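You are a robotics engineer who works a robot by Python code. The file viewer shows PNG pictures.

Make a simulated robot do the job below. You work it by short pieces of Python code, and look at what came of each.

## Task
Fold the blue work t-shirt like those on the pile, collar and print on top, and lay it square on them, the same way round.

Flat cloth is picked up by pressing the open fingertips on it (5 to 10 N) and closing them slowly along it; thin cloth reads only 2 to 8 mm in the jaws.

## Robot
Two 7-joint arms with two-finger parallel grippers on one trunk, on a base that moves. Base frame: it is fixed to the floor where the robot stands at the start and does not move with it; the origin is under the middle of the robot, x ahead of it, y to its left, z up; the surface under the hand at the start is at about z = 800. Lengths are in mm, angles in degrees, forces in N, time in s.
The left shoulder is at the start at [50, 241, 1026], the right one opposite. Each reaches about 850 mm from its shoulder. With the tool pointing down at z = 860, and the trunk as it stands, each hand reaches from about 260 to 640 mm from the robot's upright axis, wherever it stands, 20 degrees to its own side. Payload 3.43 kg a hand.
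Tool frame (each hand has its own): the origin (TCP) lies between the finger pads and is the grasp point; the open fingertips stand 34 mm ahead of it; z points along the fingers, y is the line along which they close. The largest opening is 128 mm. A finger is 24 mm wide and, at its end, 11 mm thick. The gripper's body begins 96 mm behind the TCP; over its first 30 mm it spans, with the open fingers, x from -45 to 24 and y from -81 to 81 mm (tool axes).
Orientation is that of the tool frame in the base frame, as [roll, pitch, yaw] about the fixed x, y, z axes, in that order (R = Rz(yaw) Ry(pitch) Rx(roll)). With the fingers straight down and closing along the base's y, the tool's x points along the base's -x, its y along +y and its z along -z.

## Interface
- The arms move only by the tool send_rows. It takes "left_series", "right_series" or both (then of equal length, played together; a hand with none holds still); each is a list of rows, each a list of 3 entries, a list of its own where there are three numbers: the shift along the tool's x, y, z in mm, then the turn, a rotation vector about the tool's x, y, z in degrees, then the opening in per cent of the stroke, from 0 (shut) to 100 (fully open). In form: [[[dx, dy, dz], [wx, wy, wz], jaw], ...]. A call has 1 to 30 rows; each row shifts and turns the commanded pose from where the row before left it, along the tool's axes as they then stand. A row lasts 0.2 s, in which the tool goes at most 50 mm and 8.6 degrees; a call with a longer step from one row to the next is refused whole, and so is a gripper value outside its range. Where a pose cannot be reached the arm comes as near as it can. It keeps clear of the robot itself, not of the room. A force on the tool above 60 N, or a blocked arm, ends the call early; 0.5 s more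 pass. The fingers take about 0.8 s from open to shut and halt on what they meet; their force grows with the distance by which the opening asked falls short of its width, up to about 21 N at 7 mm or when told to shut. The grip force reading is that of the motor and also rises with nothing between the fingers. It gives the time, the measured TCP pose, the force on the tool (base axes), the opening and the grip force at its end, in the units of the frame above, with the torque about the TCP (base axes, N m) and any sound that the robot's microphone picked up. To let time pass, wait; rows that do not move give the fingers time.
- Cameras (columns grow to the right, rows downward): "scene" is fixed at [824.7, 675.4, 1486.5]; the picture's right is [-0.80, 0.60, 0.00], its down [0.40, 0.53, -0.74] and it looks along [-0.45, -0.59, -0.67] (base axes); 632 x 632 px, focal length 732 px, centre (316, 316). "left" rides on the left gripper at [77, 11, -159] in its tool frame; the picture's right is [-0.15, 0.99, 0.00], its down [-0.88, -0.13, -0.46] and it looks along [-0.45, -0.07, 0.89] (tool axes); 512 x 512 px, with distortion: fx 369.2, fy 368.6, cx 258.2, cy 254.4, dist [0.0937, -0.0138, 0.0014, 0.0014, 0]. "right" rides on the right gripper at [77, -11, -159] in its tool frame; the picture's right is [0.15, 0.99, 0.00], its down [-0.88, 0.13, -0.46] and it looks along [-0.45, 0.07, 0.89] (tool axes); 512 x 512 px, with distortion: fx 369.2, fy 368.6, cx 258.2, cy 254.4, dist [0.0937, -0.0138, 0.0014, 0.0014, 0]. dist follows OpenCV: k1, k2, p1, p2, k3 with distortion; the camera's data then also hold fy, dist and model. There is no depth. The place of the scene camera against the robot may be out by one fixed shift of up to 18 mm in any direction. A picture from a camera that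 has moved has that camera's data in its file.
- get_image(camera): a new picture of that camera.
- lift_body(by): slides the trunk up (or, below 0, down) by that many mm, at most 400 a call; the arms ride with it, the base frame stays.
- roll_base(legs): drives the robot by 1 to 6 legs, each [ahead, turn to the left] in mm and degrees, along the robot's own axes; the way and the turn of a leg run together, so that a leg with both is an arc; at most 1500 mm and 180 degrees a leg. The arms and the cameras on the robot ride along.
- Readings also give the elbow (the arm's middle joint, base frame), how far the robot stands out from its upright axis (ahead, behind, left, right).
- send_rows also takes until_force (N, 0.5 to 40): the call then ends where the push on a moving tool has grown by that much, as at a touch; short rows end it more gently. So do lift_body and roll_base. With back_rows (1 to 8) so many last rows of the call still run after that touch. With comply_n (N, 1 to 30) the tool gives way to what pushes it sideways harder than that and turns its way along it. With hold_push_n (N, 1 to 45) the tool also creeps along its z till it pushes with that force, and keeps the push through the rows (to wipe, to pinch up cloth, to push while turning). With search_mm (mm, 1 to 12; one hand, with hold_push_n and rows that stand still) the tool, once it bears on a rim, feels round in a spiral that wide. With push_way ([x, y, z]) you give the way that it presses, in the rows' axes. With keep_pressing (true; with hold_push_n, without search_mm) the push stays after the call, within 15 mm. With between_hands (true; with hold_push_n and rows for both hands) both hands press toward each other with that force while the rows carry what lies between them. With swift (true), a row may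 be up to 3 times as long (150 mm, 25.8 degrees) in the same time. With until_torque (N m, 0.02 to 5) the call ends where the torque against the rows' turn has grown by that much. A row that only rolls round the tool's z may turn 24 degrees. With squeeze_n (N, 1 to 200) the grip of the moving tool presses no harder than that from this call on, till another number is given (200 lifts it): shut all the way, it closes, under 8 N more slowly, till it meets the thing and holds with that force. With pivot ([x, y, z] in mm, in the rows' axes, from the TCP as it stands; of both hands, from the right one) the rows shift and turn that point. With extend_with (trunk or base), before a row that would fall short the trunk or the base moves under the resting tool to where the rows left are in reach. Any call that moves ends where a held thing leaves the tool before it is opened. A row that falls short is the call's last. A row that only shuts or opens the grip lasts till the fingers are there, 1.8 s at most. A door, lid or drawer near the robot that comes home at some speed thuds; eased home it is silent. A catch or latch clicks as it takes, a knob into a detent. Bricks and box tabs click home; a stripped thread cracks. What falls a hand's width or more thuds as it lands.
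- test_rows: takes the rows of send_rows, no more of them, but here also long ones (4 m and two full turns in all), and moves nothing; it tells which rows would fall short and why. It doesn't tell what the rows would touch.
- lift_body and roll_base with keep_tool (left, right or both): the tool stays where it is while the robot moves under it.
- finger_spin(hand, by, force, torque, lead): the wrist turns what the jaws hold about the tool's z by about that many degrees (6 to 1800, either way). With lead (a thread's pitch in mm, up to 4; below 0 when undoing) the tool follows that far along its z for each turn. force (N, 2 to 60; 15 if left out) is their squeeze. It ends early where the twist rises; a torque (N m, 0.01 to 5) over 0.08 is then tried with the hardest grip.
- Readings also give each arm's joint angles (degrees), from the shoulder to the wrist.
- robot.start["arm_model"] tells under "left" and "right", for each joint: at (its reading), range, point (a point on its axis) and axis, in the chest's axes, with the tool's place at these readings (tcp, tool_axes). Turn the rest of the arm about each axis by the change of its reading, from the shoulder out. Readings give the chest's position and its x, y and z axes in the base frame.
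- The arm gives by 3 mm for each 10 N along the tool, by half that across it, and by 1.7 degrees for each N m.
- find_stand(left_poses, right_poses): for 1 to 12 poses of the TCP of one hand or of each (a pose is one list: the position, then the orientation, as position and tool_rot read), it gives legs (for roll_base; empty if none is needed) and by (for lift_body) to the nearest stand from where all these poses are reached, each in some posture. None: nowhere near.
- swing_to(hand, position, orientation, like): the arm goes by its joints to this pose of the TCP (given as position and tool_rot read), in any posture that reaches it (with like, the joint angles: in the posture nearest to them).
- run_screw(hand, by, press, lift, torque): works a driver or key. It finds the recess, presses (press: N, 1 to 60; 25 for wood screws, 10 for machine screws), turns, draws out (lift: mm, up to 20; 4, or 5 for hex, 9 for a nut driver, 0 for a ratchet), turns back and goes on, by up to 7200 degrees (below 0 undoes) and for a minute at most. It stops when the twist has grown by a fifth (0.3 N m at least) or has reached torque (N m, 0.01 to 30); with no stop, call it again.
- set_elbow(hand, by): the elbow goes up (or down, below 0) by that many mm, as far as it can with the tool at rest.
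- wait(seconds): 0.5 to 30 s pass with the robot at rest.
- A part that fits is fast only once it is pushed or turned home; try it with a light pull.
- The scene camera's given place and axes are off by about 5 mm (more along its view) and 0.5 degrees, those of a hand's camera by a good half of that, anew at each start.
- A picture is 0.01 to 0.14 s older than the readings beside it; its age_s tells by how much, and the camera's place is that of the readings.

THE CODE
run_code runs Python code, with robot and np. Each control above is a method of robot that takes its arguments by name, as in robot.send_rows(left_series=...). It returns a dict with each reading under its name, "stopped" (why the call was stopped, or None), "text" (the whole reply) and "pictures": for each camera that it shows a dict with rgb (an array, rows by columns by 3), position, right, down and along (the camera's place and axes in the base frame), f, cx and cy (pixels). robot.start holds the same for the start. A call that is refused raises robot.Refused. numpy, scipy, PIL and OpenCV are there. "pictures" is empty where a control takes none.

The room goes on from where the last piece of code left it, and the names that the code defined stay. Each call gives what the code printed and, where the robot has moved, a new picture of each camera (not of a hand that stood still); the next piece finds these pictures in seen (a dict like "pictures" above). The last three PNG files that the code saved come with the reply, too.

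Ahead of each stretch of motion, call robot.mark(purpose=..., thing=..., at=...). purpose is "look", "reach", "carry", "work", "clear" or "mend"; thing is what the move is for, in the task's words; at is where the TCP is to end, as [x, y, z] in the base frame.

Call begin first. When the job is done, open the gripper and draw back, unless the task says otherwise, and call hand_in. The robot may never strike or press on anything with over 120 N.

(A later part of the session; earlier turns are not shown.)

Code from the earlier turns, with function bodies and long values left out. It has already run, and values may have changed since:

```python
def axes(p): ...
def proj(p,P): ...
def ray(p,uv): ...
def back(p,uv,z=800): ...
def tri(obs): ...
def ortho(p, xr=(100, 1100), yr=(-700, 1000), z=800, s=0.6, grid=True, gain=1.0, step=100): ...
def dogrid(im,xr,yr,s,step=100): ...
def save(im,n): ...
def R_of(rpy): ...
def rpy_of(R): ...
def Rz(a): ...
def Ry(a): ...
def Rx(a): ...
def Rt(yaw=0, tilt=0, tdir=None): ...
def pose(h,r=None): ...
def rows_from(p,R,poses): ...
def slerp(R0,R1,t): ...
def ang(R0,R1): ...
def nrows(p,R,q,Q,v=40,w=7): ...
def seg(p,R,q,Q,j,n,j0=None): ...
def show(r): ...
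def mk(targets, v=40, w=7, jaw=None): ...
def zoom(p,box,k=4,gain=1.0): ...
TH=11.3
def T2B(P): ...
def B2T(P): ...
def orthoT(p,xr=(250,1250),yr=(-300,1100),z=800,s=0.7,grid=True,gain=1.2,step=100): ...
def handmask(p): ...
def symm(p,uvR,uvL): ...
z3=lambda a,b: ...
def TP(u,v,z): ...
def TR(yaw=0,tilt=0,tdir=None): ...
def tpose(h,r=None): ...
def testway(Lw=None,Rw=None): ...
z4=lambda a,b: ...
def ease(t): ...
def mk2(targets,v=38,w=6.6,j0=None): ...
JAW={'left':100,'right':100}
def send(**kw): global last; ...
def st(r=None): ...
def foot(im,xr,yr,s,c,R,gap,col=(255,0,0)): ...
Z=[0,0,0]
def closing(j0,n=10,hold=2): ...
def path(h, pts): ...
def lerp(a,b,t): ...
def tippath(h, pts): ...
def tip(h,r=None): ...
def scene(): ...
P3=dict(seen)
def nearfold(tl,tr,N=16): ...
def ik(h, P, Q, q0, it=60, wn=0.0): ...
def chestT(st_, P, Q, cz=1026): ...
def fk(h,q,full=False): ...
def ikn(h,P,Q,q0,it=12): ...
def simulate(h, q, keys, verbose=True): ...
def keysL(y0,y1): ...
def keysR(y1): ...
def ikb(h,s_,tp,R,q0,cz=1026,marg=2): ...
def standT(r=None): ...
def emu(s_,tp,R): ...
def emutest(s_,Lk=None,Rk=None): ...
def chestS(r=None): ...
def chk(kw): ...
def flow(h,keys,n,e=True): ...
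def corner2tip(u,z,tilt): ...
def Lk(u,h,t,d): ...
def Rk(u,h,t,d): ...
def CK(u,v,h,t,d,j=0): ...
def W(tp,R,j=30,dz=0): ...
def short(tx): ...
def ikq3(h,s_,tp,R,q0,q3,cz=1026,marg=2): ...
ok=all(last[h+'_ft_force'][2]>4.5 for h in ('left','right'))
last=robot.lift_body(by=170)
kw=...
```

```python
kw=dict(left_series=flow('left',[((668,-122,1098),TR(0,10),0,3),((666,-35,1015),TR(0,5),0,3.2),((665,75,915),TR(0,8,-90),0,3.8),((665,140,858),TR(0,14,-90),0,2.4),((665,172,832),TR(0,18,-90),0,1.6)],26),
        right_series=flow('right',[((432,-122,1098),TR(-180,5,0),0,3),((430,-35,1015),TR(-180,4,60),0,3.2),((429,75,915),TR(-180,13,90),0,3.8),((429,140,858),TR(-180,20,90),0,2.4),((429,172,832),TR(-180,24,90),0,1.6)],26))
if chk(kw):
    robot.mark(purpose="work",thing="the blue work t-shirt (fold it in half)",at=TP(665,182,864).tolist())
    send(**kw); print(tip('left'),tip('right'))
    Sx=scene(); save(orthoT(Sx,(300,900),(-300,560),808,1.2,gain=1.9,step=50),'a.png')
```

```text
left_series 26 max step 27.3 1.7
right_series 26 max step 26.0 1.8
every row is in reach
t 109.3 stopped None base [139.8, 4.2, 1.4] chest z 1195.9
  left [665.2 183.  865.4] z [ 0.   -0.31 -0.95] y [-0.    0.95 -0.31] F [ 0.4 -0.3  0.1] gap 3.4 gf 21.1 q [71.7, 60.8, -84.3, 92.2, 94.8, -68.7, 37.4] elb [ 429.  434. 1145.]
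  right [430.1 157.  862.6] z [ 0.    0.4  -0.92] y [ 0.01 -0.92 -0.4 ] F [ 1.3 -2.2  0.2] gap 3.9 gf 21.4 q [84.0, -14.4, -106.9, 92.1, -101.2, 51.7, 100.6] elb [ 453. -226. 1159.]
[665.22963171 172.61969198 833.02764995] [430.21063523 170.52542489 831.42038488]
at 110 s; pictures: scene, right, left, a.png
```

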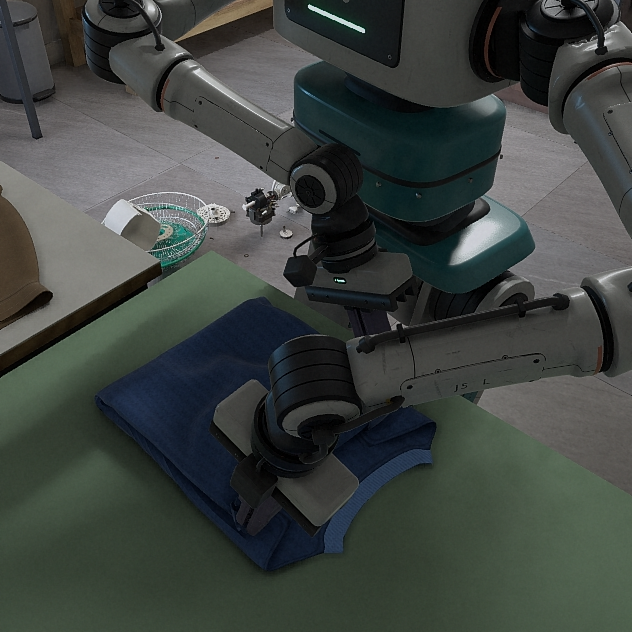

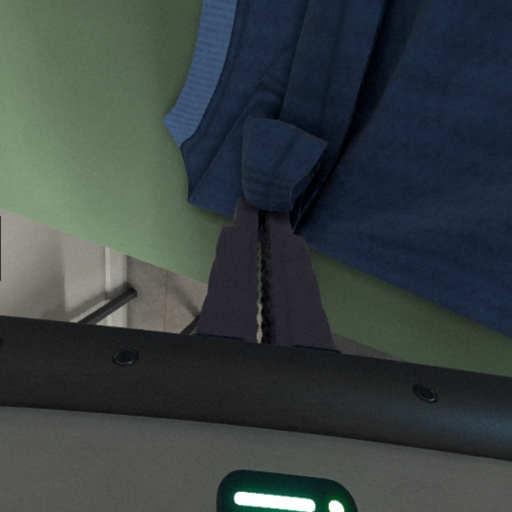

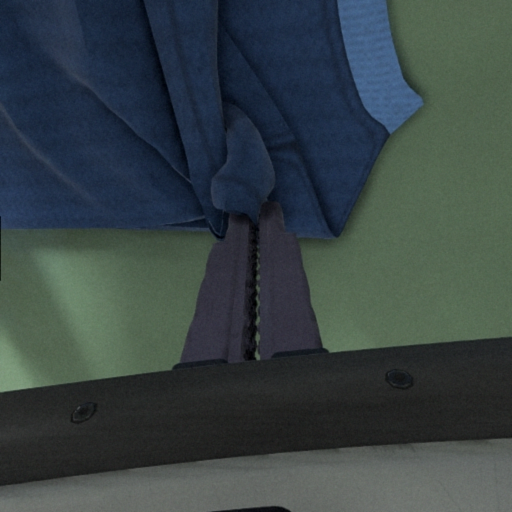

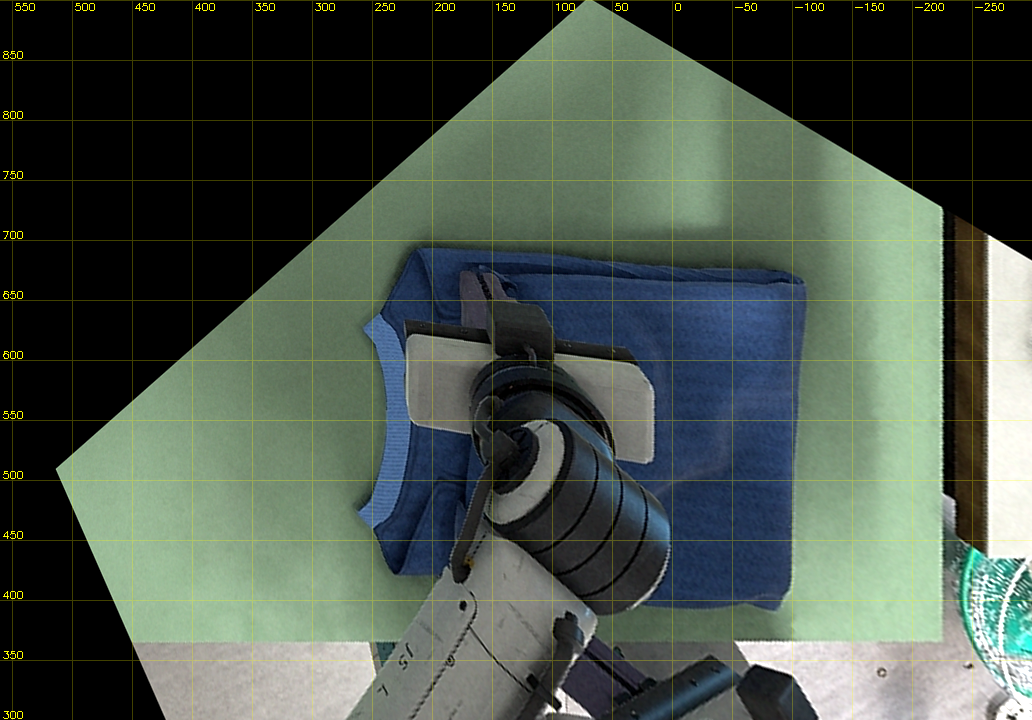

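```python
robot.mark(purpose="clear",thing="the blue work t-shirt (hem)",at=TP(665,180,920).tolist())
send(left_series=[[Z,Z,28]]*2,right_series=[[Z,Z,28]]*2)
kw=dict(left_series=flow('left',[((665,186,852),TR(0,15,-90),28,1.5),((662,170,895),TR(0,8,-90),30,1.8),((645,20,905),TR(0),34,4),((636,-76,880),TR(0),36,3.2)],14),
        right_series=flow('right',[((430,180,852),TR(-180,24,90),28,1.5),((432,160,895),TR(-180,20,90),30,1.8),((438,20,905),TR(-180,6,90),34,4),((438,-70,880),TR(-180),36,3.2)],14))
if chk(kw):
    robot.mark(purpose="reach",thing="the blue work t-shirt (folded edge)",at=TP(636,-76,845).tolist())
    send(**kw)
    Sx=scene(); save(orthoT(Sx,(300,900),(-300,560),812,1.2,gain=1.9,step=50),'c.png')
    Pn={c:robot.get_image(camera=c)['pictures'][c] for c in ('left','right')}
    for h,xr,n in (('left',(520,740),'a.png'),('right',(340,560),'b.png')):
        yr=(-180,80); p,R=tpose(h)
        save(foot(orthoT(Pn[h],xr,yr,812,3,gain=1.6,step=50),xr,yr,3,p,R,46),n)
```

```text
t 110.5 stopped None base [139.8, 4.2, 1.4] chest z 1195.9
  left [665.2 182.9 865.6] z [ 0.   -0.3  -0.95] y [ 0.    0.95 -0.3 ] F [ 0.6 -0.2  0. ] gap 35.4 gf 0.0 q [71.8, 60.8, -84.3, 92.2, 94.8, -68.7, 37.5] elb [ 429.  434. 1145.]
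  right [430.  156.9 862.7] z [-0.    0.41 -0.91] y [ 0.   -0.91 -0.41] F [ 1.6 -0.1  0. ] gap 35.8 gf 0.0 q [83.8, -14.1, -106.8, 92.1, -101.0, 51.4, 100.2] elb [ 453. -227. 1158.]
left_series 14 max step 43.8 3.2
right_series 14 max step 36.8 3.3
every row is in reach
t 113.9 stopped None base [139.8, 4.2, 1.4] chest z 1196.9
  left [636.2 -76.2 914.6] z [ 0.   -0.01 -1.  ] y [-0.    1.   -0.01] F [ 0.7  1.5 -0.8] gap 44.4 gf 0.1 q [83.7, 14.0, -89.4, 78.9, 84.2, -87.7, 74.7] elb [ 537.  209. 1163.]
  right [436.7 -70.1 913.9] z [ 0. -0. -1.] y [-0. -1.  0.] F [0.1 0.2 0.4] gap 46.8 gf 0.0 q [98.3, 10.2, -106.1, 116.6, -89.2, 73.4, 95.7] elb [ 444. -358. 1236.]
at 114 s; pictures: scene, right, left, c.png, a.png, b.png
```

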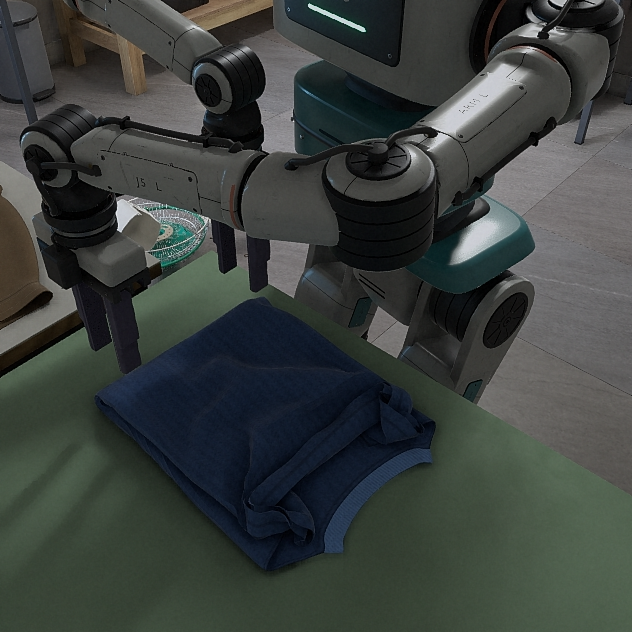

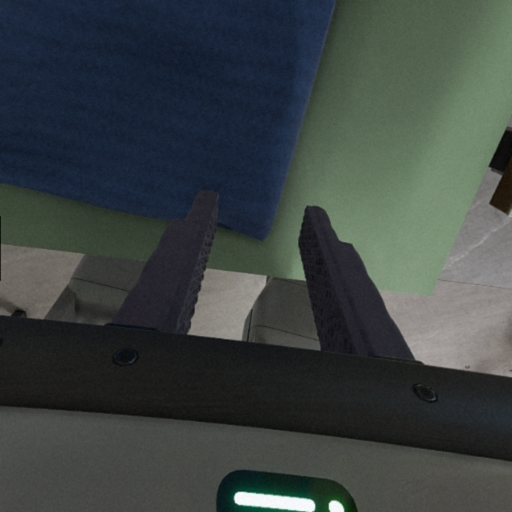

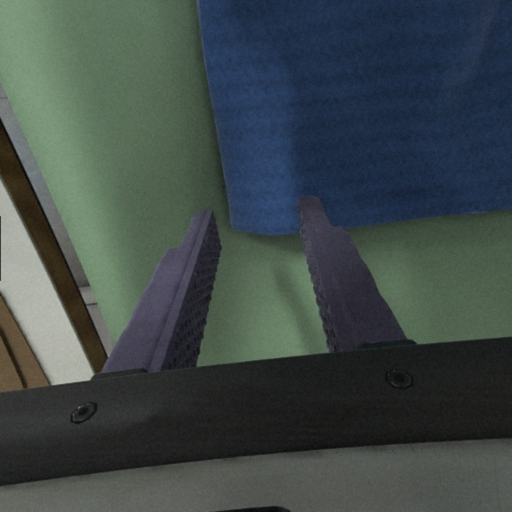

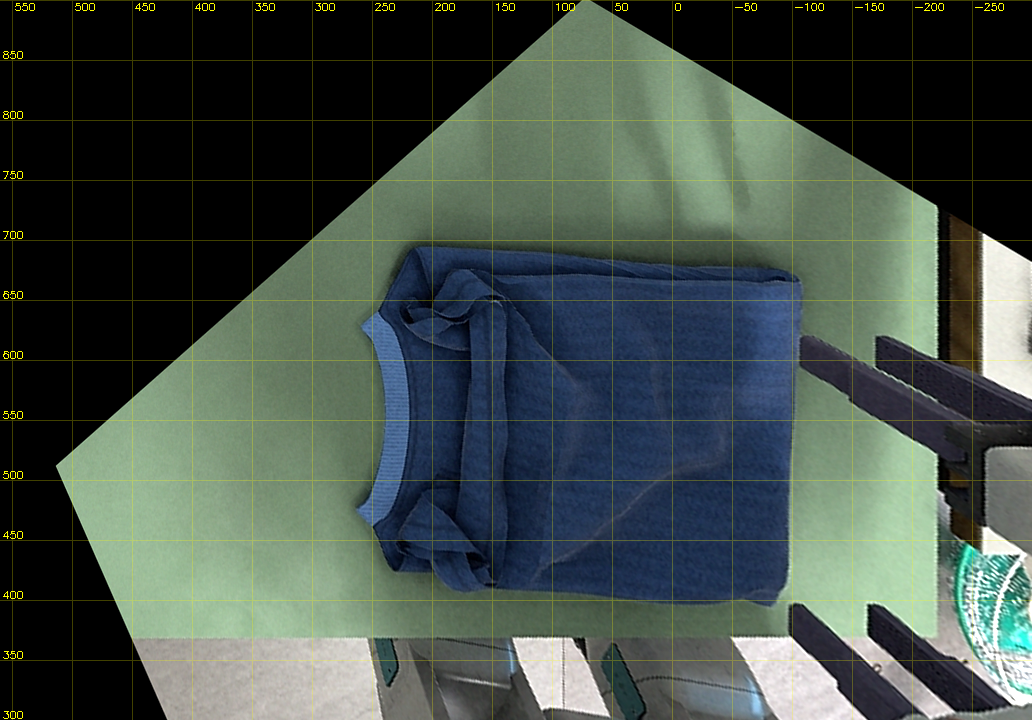

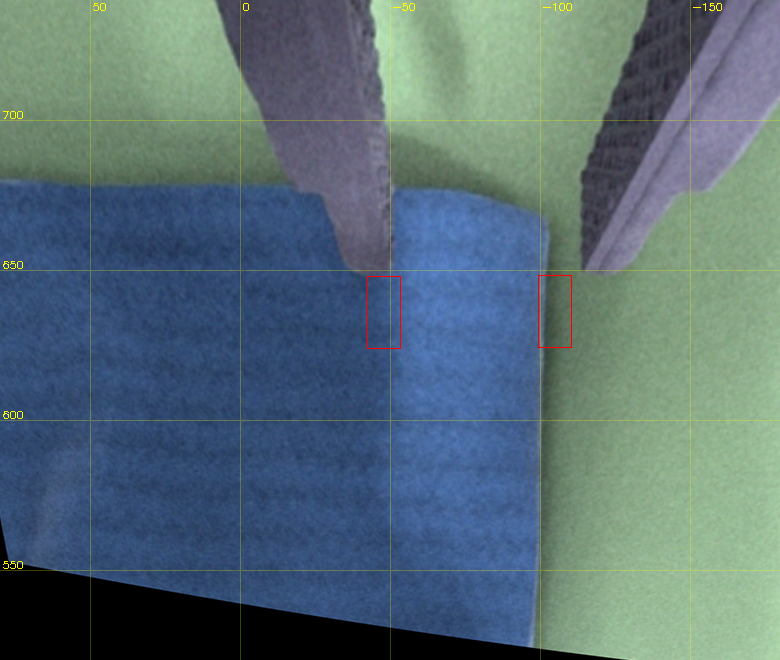

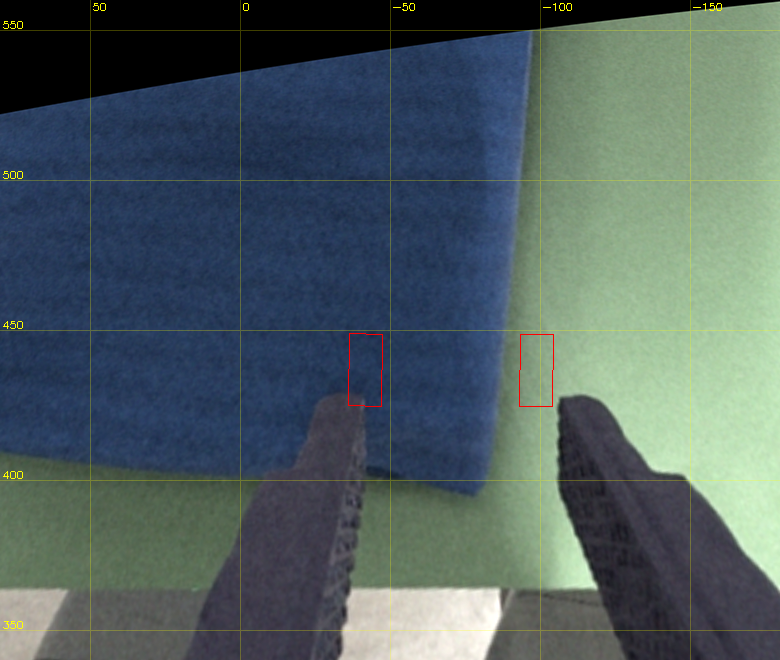

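```python
RL=TR(-4,11,86); RR=TR(-184,11,86)
kw=dict(left_series=flow('left',[((633,-82,840),RL,40,3),((633,-81,817),RL,40,2)],7),right_series=flow('right',[((437,-67,840),RR,40,3),((437,-66,817),RR,40,2)],7))
if chk(kw):
    send(**kw)
    send(left_series=[[Z,Z,40]]*9,right_series=[[Z,Z,40]]*9,hold_push_n=7)
    print(tip('left'),tip('right'))
```

```text
left_series 7 max step 12.1 3.6
right_series 7 max step 11.6 3.5
every row is in reach
t 115.8 stopped None base [139.8, 4.2, 1.4] chest z 1198.5
  left [633.3 -87.1 851.2] z [ 0.    0.19 -0.98] y [0.07 0.98 0.19] F [1.1 0.1 1.4] gap 50.4 gf 0.1 q [79.3, 1.7, -96.0, 63.8, 79.7, -90.3, 69.3] elb [ 527.  142. 1139.]
  right [436.9 -72.6 850.3] z [ 0.02  0.19 -0.98] y [-0.06 -0.98 -0.19] F [-0.6 -0.7  0.1] gap 50.8 gf 0.0 q [89.1, 18.1, -112.6, 119.0, -104.3, 59.9, 98.2] elb [ 431. -399. 1186.]
t 117.9 stopped None base [139.8, 4.2, 1.4] chest z 1198.5
  left [633.  -85.4 840.9] z [-0.    0.19 -0.98] y [0.07 0.98 0.19] F [1.3 0.4 4.9] gap 50.4 gf 0.0 q [78.2, 1.8, -96.3, 63.2, 79.1, -89.3, 68.8] elb [ 525.  144. 1133.]
  right [437.5 -70.  840.1] z [ 0.02  0.19 -0.98] y [-0.06 -0.98 -0.19] F [ 0.3 -1.   6.9] gap 50.5 gf 0.1 q [87.7, 17.2, -113.2, 117.5, -105.4, 59.5, 98.2] elb [ 433. -395. 1179.]
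[632.99944075 -78.9508925  807.51665816] [438.00351554 -63.68578984 806.69136846]
at 118 s; pictures: scene, right, left
```

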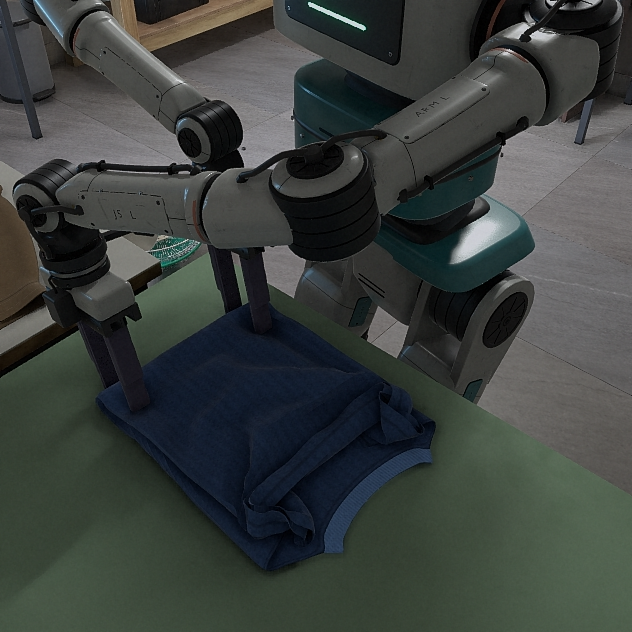

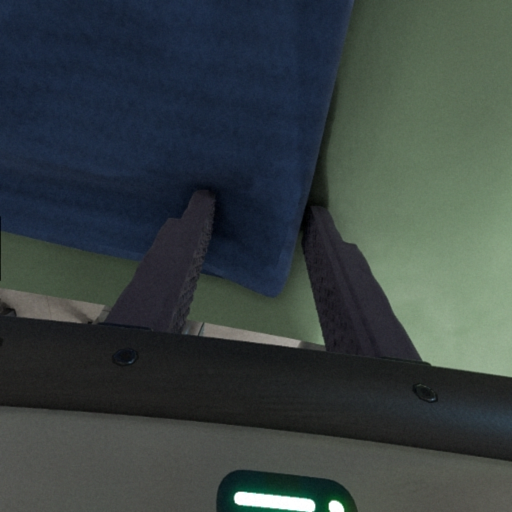

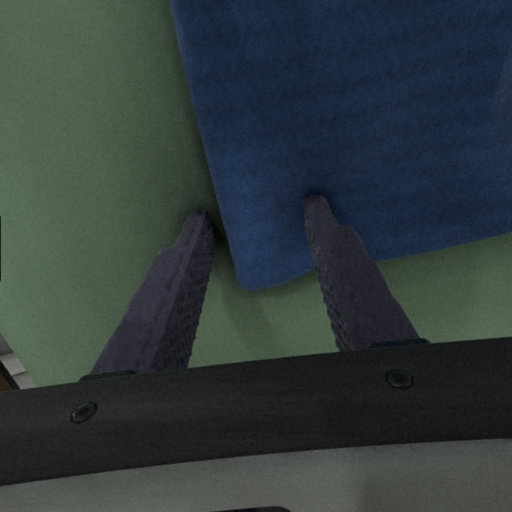

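```python
st(); print(JAW)
r=robot.get_image(camera='scene'); print(r.get('time'),r.get('left_position'),r.get('left_finger_gap'),r.get('right_finger_gap'))
if JAW['left']==40 and JAW['right']==40 and (r.get('left_finger_gap') is None or r.get('left_finger_gap')>45):
    robot.mark(purpose="work",thing="the blue work t-shirt (grip the folded edge)",at=pose('left')[0].tolist())
    cl=[[Z,Z,j] for j in (33,26,19,12,0,0)]
    send(left_series=cl,right_series=cl,hold_push_n=7)
    print(tip('left'),tip('right'))
    Sx=scene(); save(zoom(Sx,(60,240,460,600),2.5,2.0),'a.png')
```

```text
t 117.9 stopped None base [139.8, 4.2, 1.4] chest z 1198.5
  left [633.  -85.4 840.9] z [-0.    0.19 -0.98] y [0.07 0.98 0.19] F [1.3 0.4 4.9] gap 50.4 gf 0.0 q [78.2, 1.8, -96.3, 63.2, 79.1, -89.3, 68.8] elb [ 525.  144. 1133.]
  right [437.5 -70.  840.1] z [ 0.02  0.19 -0.98] y [-0.06 -0.98 -0.19] F [ 0.3 -1.   6.9] gap 50.5 gf 0.1 q [87.7, 17.2, -113.2, 117.5, -105.4, 59.5, 98.2] elb [ 433. -395. 1179.]
{'left': 40, 'right': 40}
None None None None
t 122.2 stopped None base [139.8, 4.2, 1.4] chest z 1198.5
  left [632.9 -85.3 842.4] z [ 0.01  0.19 -0.98] y [0.07 0.98 0.19] F [ 1.6 -1.2  8.8] gap 9.7 gf 20.4 q [78.3, 1.9, -96.3, 63.9, 78.5, -89.5, 69.4] elb [ 525.  144. 1134.]
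  right [436.3 -68.2 840.8] z [ 0.02  0.19 -0.98] y [-0.06 -0.98 -0.19] F [-1.5  1.   8. ] gap 8.2 gf 15.0 q [87.6, 17.2, -113.1, 117.9, -106.0, 59.4, 98.5] elb [ 433. -395. 1178.]
[633.2530407  -78.66701129 809.04757552] [436.98981573 -61.75558976 807.42594659]
at 122 s; pictures: scene, right, left, a.png
```

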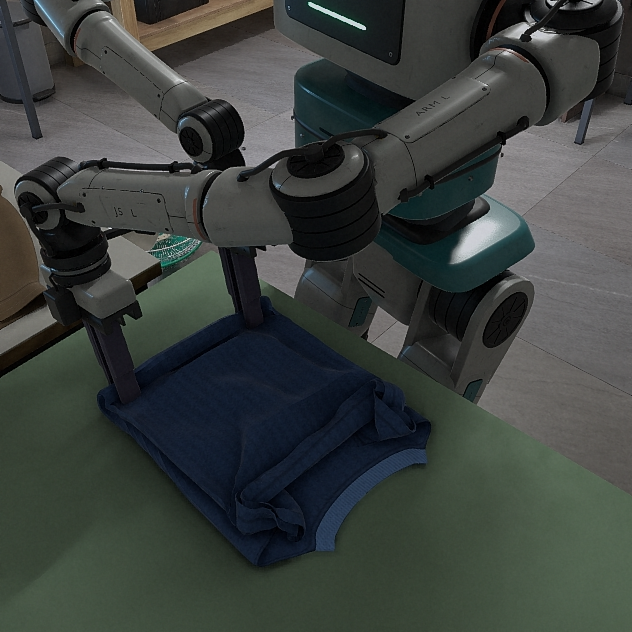

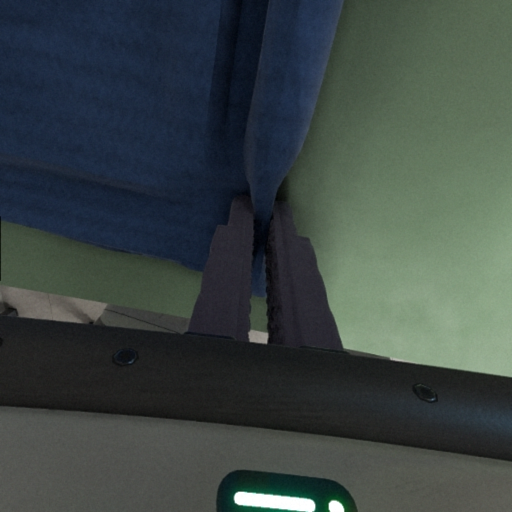

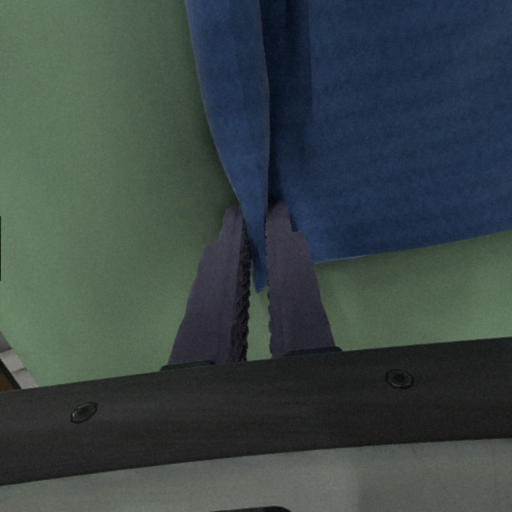

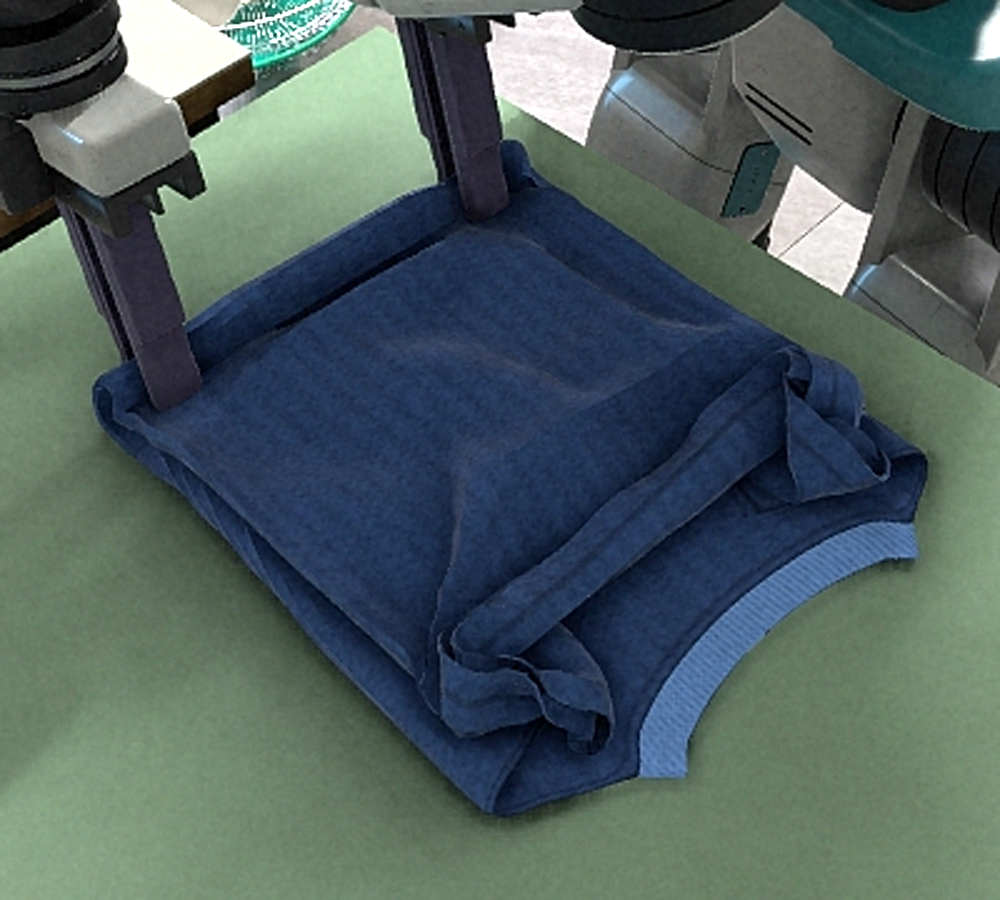

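```python
def pair(c,psi,tilt,d=196.5,dl=0,dr=0):
    # c: mid of fingertips (table), psi: heading of right->left line, tilt>0 leans fingers toward psi-90 (the print side)
    e=np.array([np.cos(np.radians(psi)),np.sin(np.radians(psi)),0]); c=np.asarray(c,float)
    return (c+e*d/2,TR(psi+dl,tilt,psi-90+dl)),(c-e*d/2,TR(psi-180+dr,tilt,psi-90+dr))
def pflow(keys,n,e=True):
    # keys: (c,psi,tilt,weight[,dl,dr]); first key is the present state
    from scipy.interpolate import PchipInterpolator
    s=np.cumsum([0.]+[k[3] for k in keys[1:]]); s=s/s[-1]
    f=PchipInterpolator(s,np.array([np.r_[k[0],k[1],k[2],(k[4] if len(k)>4 else 0),(k[5] if len(k)>5 else 0)] for k in keys]))
    Lp=[];Rp=[]
    for i in range(1,n+1):
        t=i/n; t=t*t*(3-2*t) if e else t
        x=f(min(t,1)); (a,A),(b,B)=pair(x[:3],x[3],x[4],dl=x[5],dr=x[6]); Lp.append((*a,A,0)); Rp.append((*b,B,0))
    return dict(left_series=tippath('left',Lp),right_series=tippath('right',Rp))
def now():
    a,b=tip('left'),tip('right'); return (a+b)/2,np.degrees(np.arctan2(*(a-b)[[1,0]])),np.linalg.norm(a-b)
c0,ps0,d0=now(); print(c0,ps0,d0)
kwA=pflow([(c0,ps0,-11,0),((537,-50,950),ps0,-5,1),((545,-15,1160),ps0,12,1.5)],20)
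chk(kwA)
(a,A),(b,B)=pair((545,-15,1160),ps0,12)
ks=[((545,-15,1160),ps0,12),((600,-20,1185),20,28),((660,-20,1190),45,42),((700,-10,1190),70.5,52)]
Lw=[W(*pair(*k)[0],0) for k in ks]; Rw=[W(*pair(*k)[1],0) for k in ks]
print(testway(Lw,Rw))
```

```text
[535.12142821 -70.21130052 808.23676105] -4.924843281888895 196.99715564700804
left_series 20 max step 26.9 2.0
right_series 20 max step 26.9 2.0
every row is in reach
every row is in reach
at 122 s; pictures: scene
```

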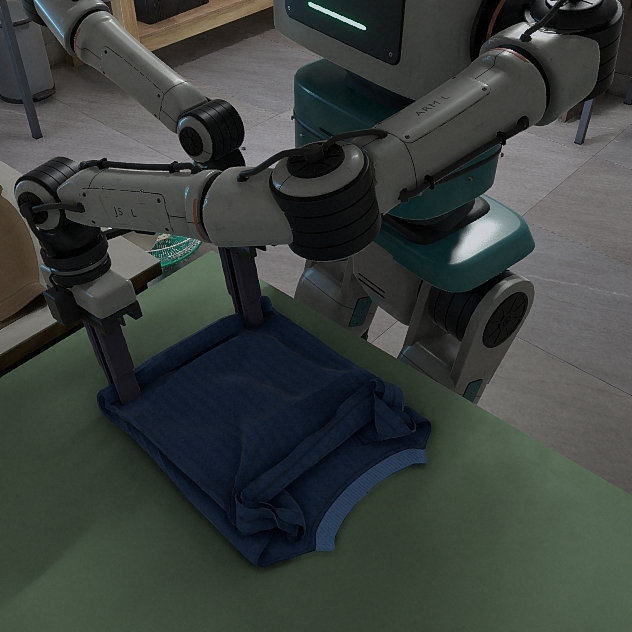

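```python
robot.mark(purpose="carry",thing="the blue work t-shirt (to the pile)",at=TP(620,842,880).tolist())
send(**kwA); print(now())
Sx=scene(); save(zoom(Sx,(60,0,500,560),1.8,2.2),'a.png')
```

```text
t 126.7 stopped None base [139.8, 4.2, 1.4] chest z 1196.1
  left [ 643.1  -14.7 1189.3] z [-0.04 -0.2  -0.98] y [ 0.09  0.98 -0.2 ] F [3.2 0.7 1.3] gap 8.6 gf 17.6 q [106.5, 23.9, -73.1, 74.3, 106.9, -106.9, 61.9] elb [ 520.  264. 1284.]
  right [ 4.5080e+02 -6.0000e-01  1.1888e+03] z [-0.01 -0.22 -0.98] y [-0.08 -0.97  0.22] F [-3.6  0.5 -2.7] gap 7.8 gf 13.6 q [131.8, -9.2, -89.8, 78.8, -50.0, 103.9, 83.8] elb [ 382. -241. 1398.]
(array([ 546.02872235,  -14.80025988, 1155.82500352]), np.float64(-4.033587947485557), np.float64(191.57202391181264))
at 127 s; pictures: scene, right, left, a.png
```

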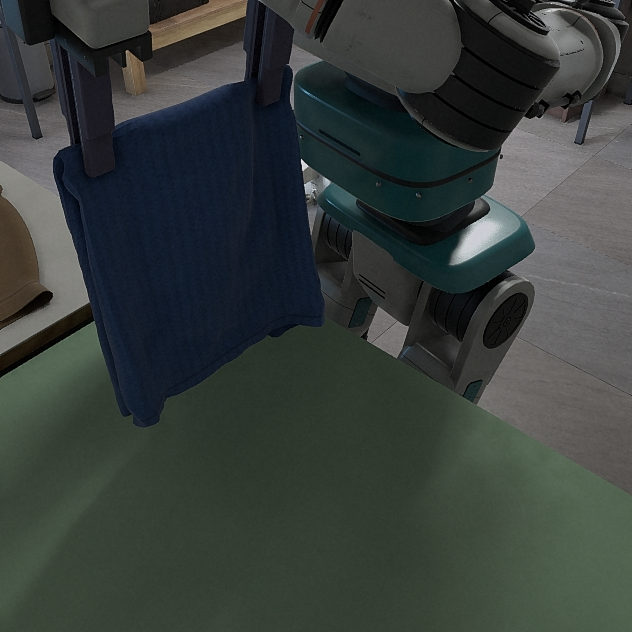

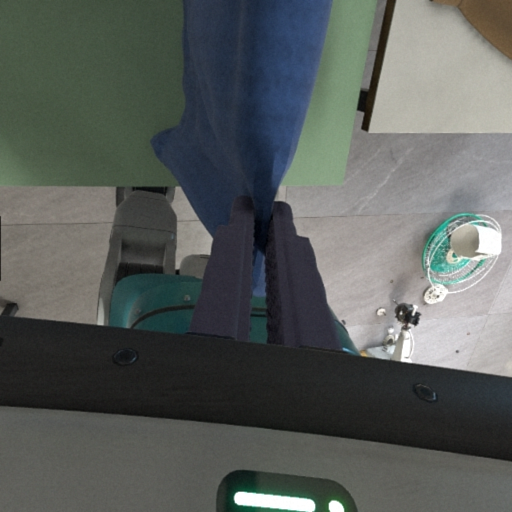

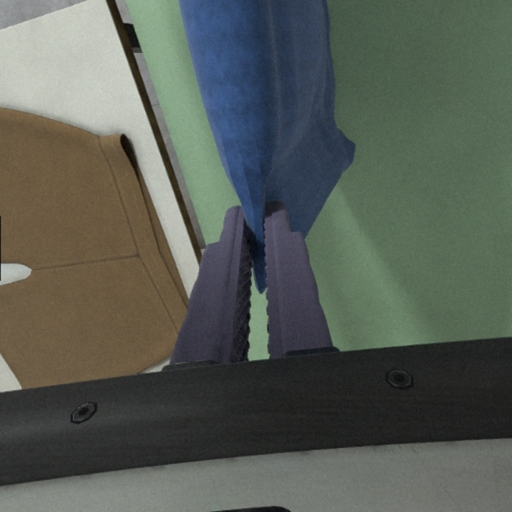

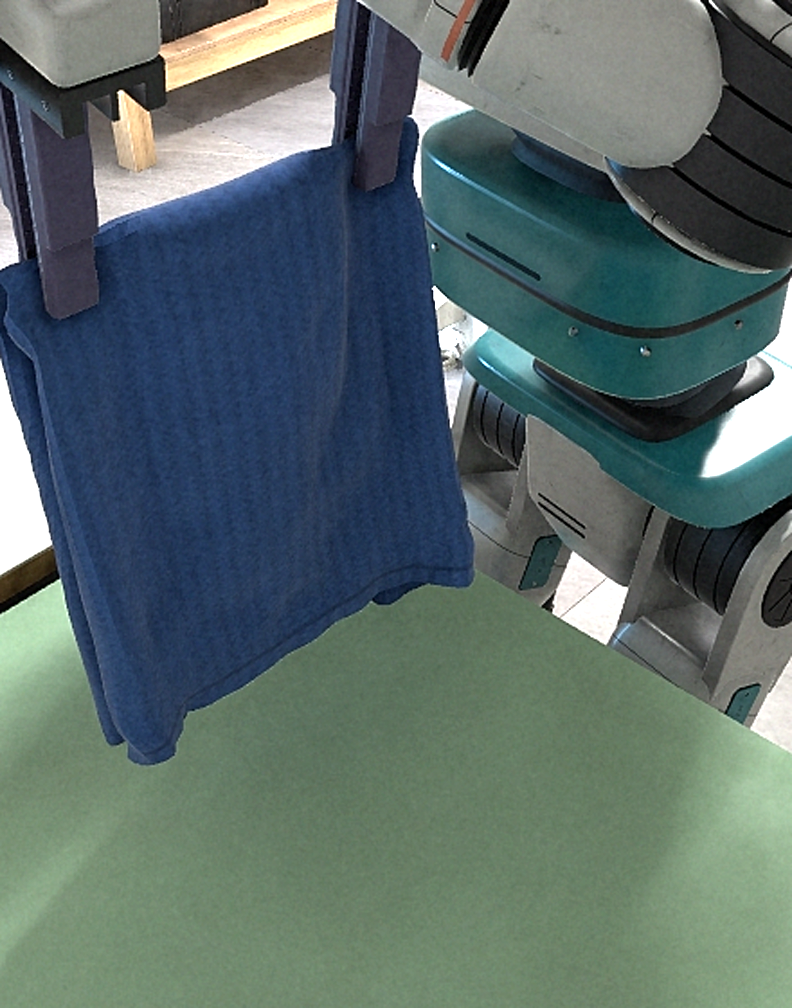

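```python
P10=dict(seen)
for nm,obs in (('far hem corner',[(P10['scene'],[147,422]),(P10['left'],[353,152])]),('near hem corner',[(P10['scene'],[321,321]),(P10['right'],[153,142])])):
    X,e=tri(obs); print(nm,B2T(X).round(0),e)
def pair(c,psi,tilt,d=197,dl=0,dr=0):
    e=np.array([np.cos(np.radians(psi)),np.sin(np.radians(psi)),0]); c=np.asarray(c,float)
    return (c+e*d/2,TR(psi,tilt,psi-90)@Ry(dl)),(c-e*d/2,TR(psi-180,tilt,psi-90)@Ry(dr))
c0,ps0,d0=now()
kwB=pflow([(c0,ps0,12,0,2,-1),((575,-16,1180),6,20,0.7,5,5),((650,-12,1200),38,38,1,5,6),((700,5,1200),70.5,50,1,4,6)],26)
if chk(kwB):
    send(**kwB); print(now()); print(last['text'][-700:])
```

```text
far hem corner [676.  27. 875.] [array([ 3.2, -0.1]), array([-1.6,  2.6])]
near hem corner [434.  58. 875.] [array([-1.2,  0.2]), array([-0.8,  1. ])]
left_series 26 max step 13.6 6.4
right_series 26 max step 16.7 6.4
every row is in reach
t 133.4 stopped None base [139.8, 4.2, 1.4] chest z 1196.6
  left [ 708.2  109.  1221.5] z [ 0.71 -0.33 -0.62] y [-0.59  0.21 -0.78] F [-1.4 -0.9 -0.5] gap 8.1 gf 17.5 q [102.9, 60.9, -70.8, 116.2, 75.1, -75.6, 135.8] elb [ 431.  435. 1240.]
  right [ 642.3  -84.9 1219.1] z [ 0.74 -0.15 -0.65] y [ 0.62 -0.23  0.75] F [-0.7 -0.3  2.3] gap 7.7 gf 13.3 q [136.1, 7.1, -104.0, 98.8, -95.3, 77.9, 9.8] elb [ 361. -327. 1417.]
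(array([ 699.97285609,    3.92779232, 1198.62888268]), np.float64(70.96991125006343), np.float64(199.00050249640177))
, 511.0, 1240.0]
right_position: [646.5, 42.6, 1219.1]
right_tool_rot: [130.9, -4.3, 85.9]
right_ft_force: [-0.6, -0.4, 2.3]
right_moment: [0.2, 0.4, 0.44]
right_finger_gap: 7.7
right_grasp_force: 13.3
right_joint angles: [136.1, 7.1, -104.0, 98.8, -95.3, 77.9, 9.8]
right_elbow: [418.0, -250.0, 1417.0]
left joints allow a turn about the tool's z of: [310.0, -40.0]
right joints allow a turn about the tool's z of: [160.0, -180.0]
trunk travel left (down, up): [-368.0, 33.0]
robot x, y, heading: [139.8, 4.2, 1.4]
stands out: [580.0, 280.0, 570.0, 310.0]
chest position: [141.3, 2.2, 1196.6]
chest axes: [[0.9995, 0.0309, -0.0002], [-0.0309, 0.9995, -0.0001], [0.0002, 0.0001, 1.0]]
stops so far: 1
at 134 s; pictures: scene, right, left
```

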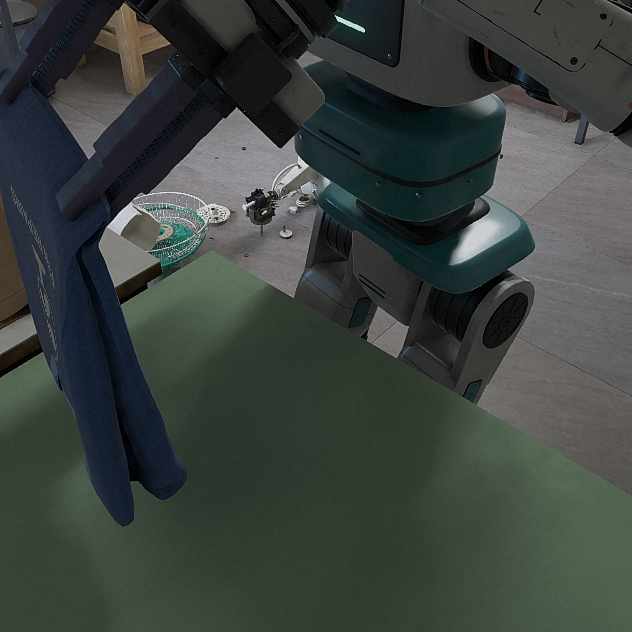

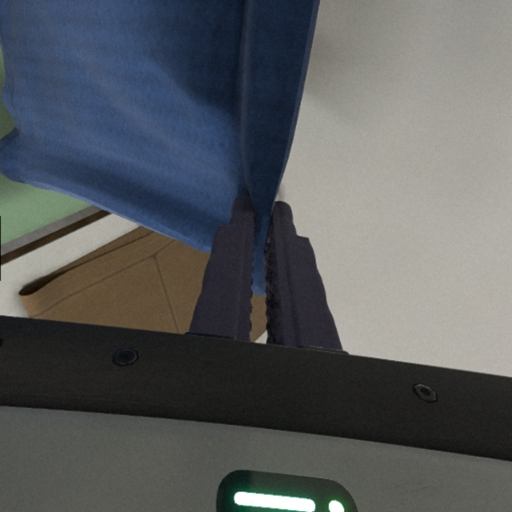

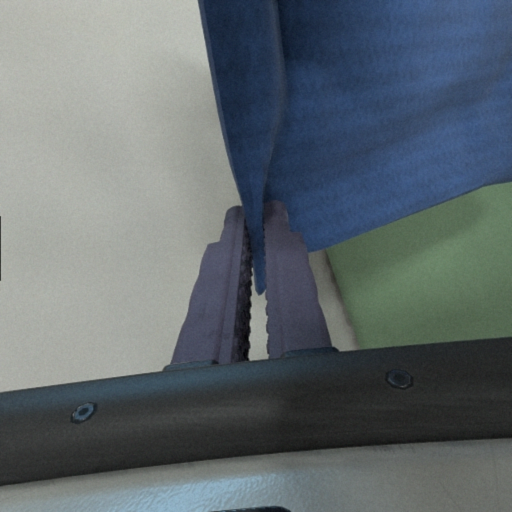

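```python
P11=dict(seen)
save(zoom(P11['scene'],(0,60,260,560),2,2.4),'a.png')
S=chestS(); q=np.array(last['left_joint angles']); pL,RLt=tpose('left')
for q3 in (-50,-30,-15,0,15,30):
    q,e,el=ikq3('left',S,tip('left'),RLt,q,q3,1196.6); print(q3,round(e),q.round(0).astype(int).tolist(),el.round(0),'chest y',(Rz(-S[2])@(el-[S[0],S[1],0])).round(0))
S2=(155,480,10)
for q3 in (-15,0,15):
    q=np.array([60,10,q3,60,20,-50,70.]); print('q3',q3)
    for u,z,t in ((715,1200,50),(860,1195,70),(1000,1160,85),(900,1085,75),(800,1000,65),(700,910,55),(647,858,50)):
        q,e,el=ikq3('left',S2,(u,843,z),Rt(90,t,0)@Ry(4),q,q3,1196); print('   ',u,round(e),q.round(0).astype(int).tolist(),el.round(0))
```

```text
-50 0 [86, 56, -50, 116, 70, -85, 133] [ 454.  418. 1197.] chest y [ 237.  489. 1197.]
-30 0 [72, 45, -30, 116, 61, -98, 127] [ 480.  378. 1145.] chest y [ 270.  454. 1145.]
-15 0 [65, 31, -15, 116, 49, -111, 117] [ 502.  315. 1100.] chest y [ 301.  396. 1100.]
0 0 [64, 29, -14, 116, 47, -113, 116] [ 504.  306. 1095.] chest y [ 305.  387. 1095.]
15 0 [64, 29, -14, 116, 47, -113, 116] [ 504.  306. 1095.] chest y [ 305.  387. 1095.]
30 0 [64, 29, -14, 116, 47, -113, 116] [ 504.  306. 1095.] chest y [ 305.  387. 1095.]
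q3 -15
    715 0 [67, 33, -15, 103, 49, -105, 107] [ 380.  930. 1110.]
    860 0 [60, 22, -15, 86, 34, -69, 95] [ 400.  882. 1070.]
    1000 0 [69, 9, -15, 41, 44, -26, 66] [ 444.  820. 1106.]
    900 0 [48, 19, -15, 78, 31, -46, 88] [ 375.  861. 1013.]
    800 0 [31, 29, -15, 100, 32, -56, 98] [293. 899. 973.]
    700 0 [14, 41, -15, 113, 34, -57, 107] [204. 936. 971.]
    647 0 [4, 47, -15, 117, 33, -54, 112] [158. 951. 981.]
q3 0
    715 0 [65, 22, -5, 103, 37, -113, 99] [ 408.  884. 1091.]
    860 0 [59, 9, 0, 86, 23, -76, 82] [ 421.  823. 1054.]
    1000 0 [69, 4, 0, 41, 37, -30, 57] [ 450.  797. 1102.]
    900 0 [47, 7, 0, 78, 26, -52, 74] [389. 807. 999.]
    800 0 [29, 13, 0, 100, 27, -64, 82] [312. 826. 942.]
    700 0 [11, 22, 0, 113, 30, -68, 88] [217. 853. 918.]
    647 0 [1, 27, 0, 117, 31, -65, 91] [162. 868. 919.]
q3 15
    715 0 [65, 22, -5, 103, 37, -113, 99] [ 408.  884. 1091.]
    860 0 [60, -4, 15, 86, 12, -80, 69] [ 440.  758. 1060.]
    1000 0 [69, -2, 15, 41, 30, -33, 48] [ 456.  773. 1104.]
    900 0 [48, -4, 15, 78, 19, -57, 61] [ 405.  751. 1004.]
    800 0 [31, -4, 15, 100, 19, -71, 64] [340. 743. 942.]
    700 0 [14, 0, 15, 113, 22, -78, 67] [255. 748. 900.]
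    647 0 [4, 3, 15, 117, 25, -77, 68] [200. 753. 889.]
at 134 s; pictures: a.png
```

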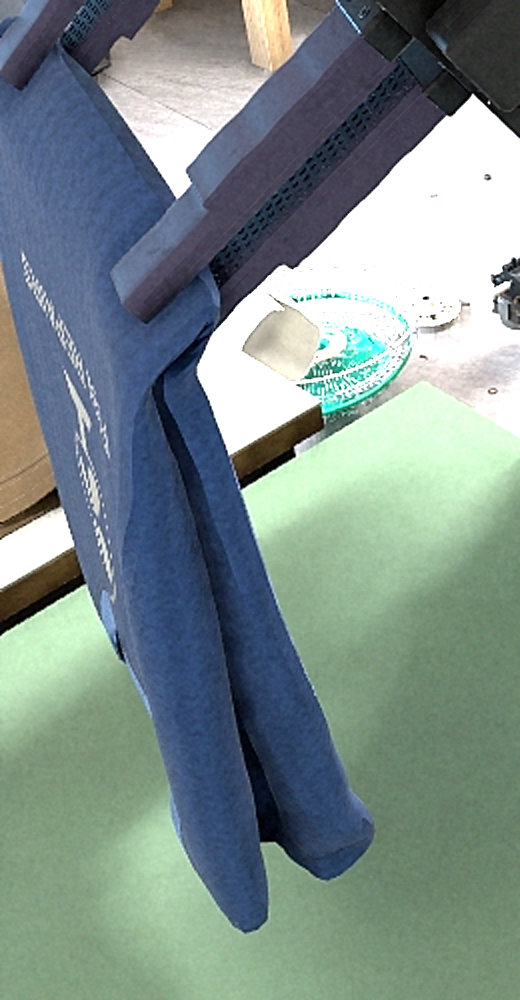

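```python
p=P3['left']
for foot_,px in (((-383,638),[511,217]),((-386,958),[505,338])):
    f=lambda z: np.linalg.norm(proj(p,TP(foot_[0],foot_[1],z))-px)
    zs=np.arange(0,1000,5); z=zs[np.argmin([f(z) for z in zs])]; print(foot_,'seen up to',z,round(f(z),1))
def clear_route(s0,legs,pts):
    u,v,h=s0; out={k:[] for k in pts}; tr=[]
    for d,a in legs:
        for i in range(40):
            hm=np.radians(h+a/80); u+=d/40*np.cos(hm); v+=d/40*np.sin(hm); h+=a/40; tr.append((u,v,h))
            for k,q in pts.items(): out[k].append((Rz(h)@np.r_[q,0])[:2]+[u,v])
    print('end',np.round(tr[-1]))
    for k,a in out.items():
        a=np.array(a); dr=np.hypot(np.maximum(a[:,0]+371,0),np.maximum(626-a[:,1],0)).min()
        print(f'  {k:8s} max u {a[:,0].max():5.0f} max v {a[:,1].max():5.0f} to rack {dr:4.0f} to table leg {np.hypot(a[:,0]-371,a[:,1]+190).min():4.0f}')
pts={'elbowL':(305,390),'handL':(570,260),'hipR':(100,-215),'hipL':(100,215),'kneeR':(170,-185),'rear':(-280,0),'rearL':(-280,200),'rearR':(-280,-200)}
s0=standT(); print(s0)
for legs in ([[-130,0],[0,88],[330,0],[215,-68]],[[-180,0],[0,80],[375,0],[200,-60]],[[-125,0],[0,-80],[-455,0],[0,100],[163,0]],[[-170,-40],[-150,-38],[-235,0],[0,98],[205,0]]):
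    print(legs); clear_route(s0,legs,pts)
```

```text
(-383, 638) seen up to 365 4.2
(-386, 958) seen up to 405 1.2
(np.float64(137.91290307063508), np.float64(-23.274689399208203), -9.9)
[[-130, 0], [0, 88], [330, 0], [215, -68]]
end [223. 463.  10.]
  elbowL   max u   502 max v   932 to rack  112 to table leg  514
  handL    max u   741 max v  1005 to rack  244 to table leg  425
  hipR     max u   361 max v   376 to rack  725 to table leg  171
  hipL     max u   284 max v   693 to rack  305 to table leg  376
  kneeR    max u   423 max v   450 to rack  688 to table leg  110
  rear     max u    20 max v   414 to rack  383 to table leg  392
  rearL    max u   -87 max v   611 to rack  240 to table leg  592
  rearR    max u   216 max v   217 to rack  541 to table leg  192
[[-180, 0], [0, 80], [375, 0], [200, -60]]
end [234. 483.  10.]
  elbowL   max u   501 max v   951 to rack  132 to table leg  514
  handL    max u   750 max v  1022 to rack  281 to table leg  406
  hipR     max u   371 max v   381 to rack  737 to table leg  186
  hipL     max u   295 max v   713 to rack  307 to table leg  376
  kneeR    max u   434 max v   457 to rack  707 to table leg  111
  rear     max u    -7 max v   434 to rack  381 to table leg  453
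  rearL    max u   -76 max v   631 to rack  238 to table leg  632
  rearR    max u   181 max v   237 to rack  533 to table leg  253
[[-125, 0], [0, -80], [-455, 0], [0, 100], [163, 0]]
end [174. 482.  10.]
  elbowL   max u   510 max v   919 to rack  617 to table leg   34
  handL    max u   741 max v   838 to rack  901 to table leg   96
  hipR     max u   311 max v   353 to rack  322 to table leg  185
  hipL     max u   270 max v   711 to rack  446 to table leg  167
  kneeR    max u   374 max v   329 to rack  397 to table leg  110
  rear     max u    14 max v   733 to rack  142 to table leg  555
  rearL    max u   214 max v   797 to rack   78 to table leg  494
  rearR    max u   -66 max v   733 to rack   78 to table leg  547
[[-170, -40], [-150, -38], [-235, 0], [0, 98], [205, 0]]
end [134. 468.  10.]
  elbowL   max u   518 max v   905 to rack  535 to table leg  101
  handL    max u   743 max v   824 to rack  818 to table leg  126
  hipR     max u   270 max v   324 to rack  315 to table leg  190
  hipL     max u   273 max v   697 to rack  364 to table leg  345
  kneeR    max u   334 max v   316 to rack  391 to table leg  115
  rear     max u   -70 max v   712 to rack   80 to table leg  558
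  rearL    max u   130 max v   776 to rack   16 to table leg  632
  rearR    max u  -107 max v   704 to rack   16 to table leg  551
at 134 s; pictures: none, as the robot has not moved
```

```python
last=robot.set_elbow(hand='left',by=-150); st(); print(now())
S=chestS(); el=Rz(-S[2])@(B2T(last['left_elbow'])-[S[0],S[1],0]); print('elbow chest frame',el.round(0))
pts['elbowL']=tuple(el[:2])
legs=[[-30,0],[-160,-80],[-352,0],[0,100],[163,0]]
clear_route(standT(),legs,pts)
```

```text
t 136.8 stopped None base [139.8, 4.2, 1.4] chest z 1197.1
  left [ 708.1  108.2 1221.8] z [ 0.72 -0.32 -0.62] y [-0.59  0.21 -0.78] F [-2.3 -0.4 -0.6] gap 8.1 gf 16.3 q [63.8, 27.5, -12.6, 116.4, 45.4, -114.1, 114.6] elb [ 504.  299. 1092.]
  right [ 642.3  -85.3 1219.3] z [ 0.74 -0.15 -0.65] y [ 0.62 -0.23  0.75] F [0.6 0.1 1.2] gap 7.7 gf 13.3 q [136.2, 7.0, -104.1, 98.9, -95.3, 77.8, 9.9] elb [ 360. -326. 1417.]
(array([ 700.0085188 ,    3.40301031, 1198.89900828]), np.float64(70.93997154222627), np.float64(198.79992994192273))
elbow chest frame [ 306.  381. 1092.]
end [173. 475.  10.]
  elbowL   max u   534 max v   904 to rack  619 to table leg   24
  handL    max u   743 max v   831 to rack  899 to table leg   97
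  hipR     max u   309 max v   346 to rack  327 to table leg  183
  hipL     max u   273 max v   704 to rack  445 to table leg  233
  kneeR    max u   373 max v   323 to rack  402 to table leg  108
  rear     max u    13 max v   727 to rack  144 to table leg  553
  rearL    max u   213 max v   791 to rack   80 to table leg  587
  rearR    max u   -67 max v   726 to rack   80 to table leg  544
at 137 s; pictures: scene
```

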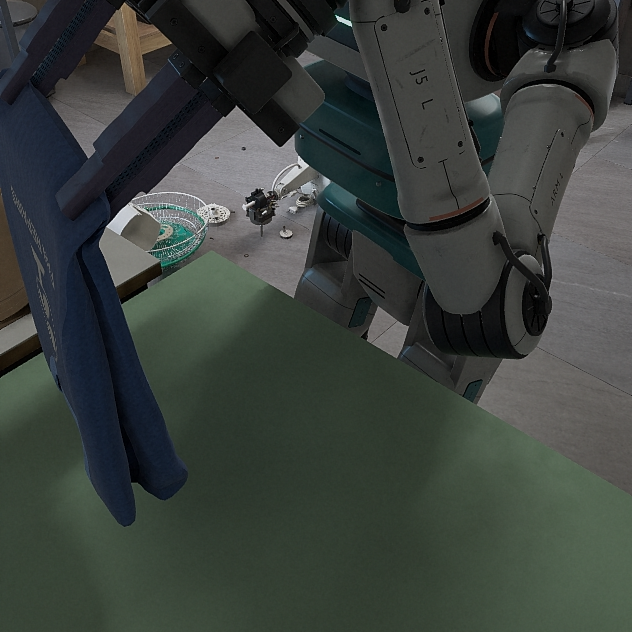

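```python
def pairT(c,psi,tilt,dl,dr,d=197):
    (a,A),(b,B)=pair(c,psi,tilt,d,dl,dr); return (a,Rz(-TH)@A),(b,Rz(-TH)@B)
VC=744
lay=[((860,VC,1195),90,70,2,12),((1025,VC,1160),90,84,0,17),((1010,VC,1115),90,82,0,17),((915,VC,1085),90,75,2,14),((800,VC,985),90,64,4,11),((700,VC,895),90,54,4,9),((648,VC,858),90,50,4,8)]
for s_ in ((175,485,10),(175,500,8),(160,500,10),(175,480,6),(175,515,5)):
    K=[pairT(*k) for k in lay]
    print(s_,short(emutest(s_,[k[0] for k in K],[k[1] for k in K])))
```

```text
(175, 485, 10) OK
(175, 500, 8) OK
(160, 500, 10) OK
(175, 480, 6) OK
(175, 515, 5) OK
at 138 s; pictures: scene
```

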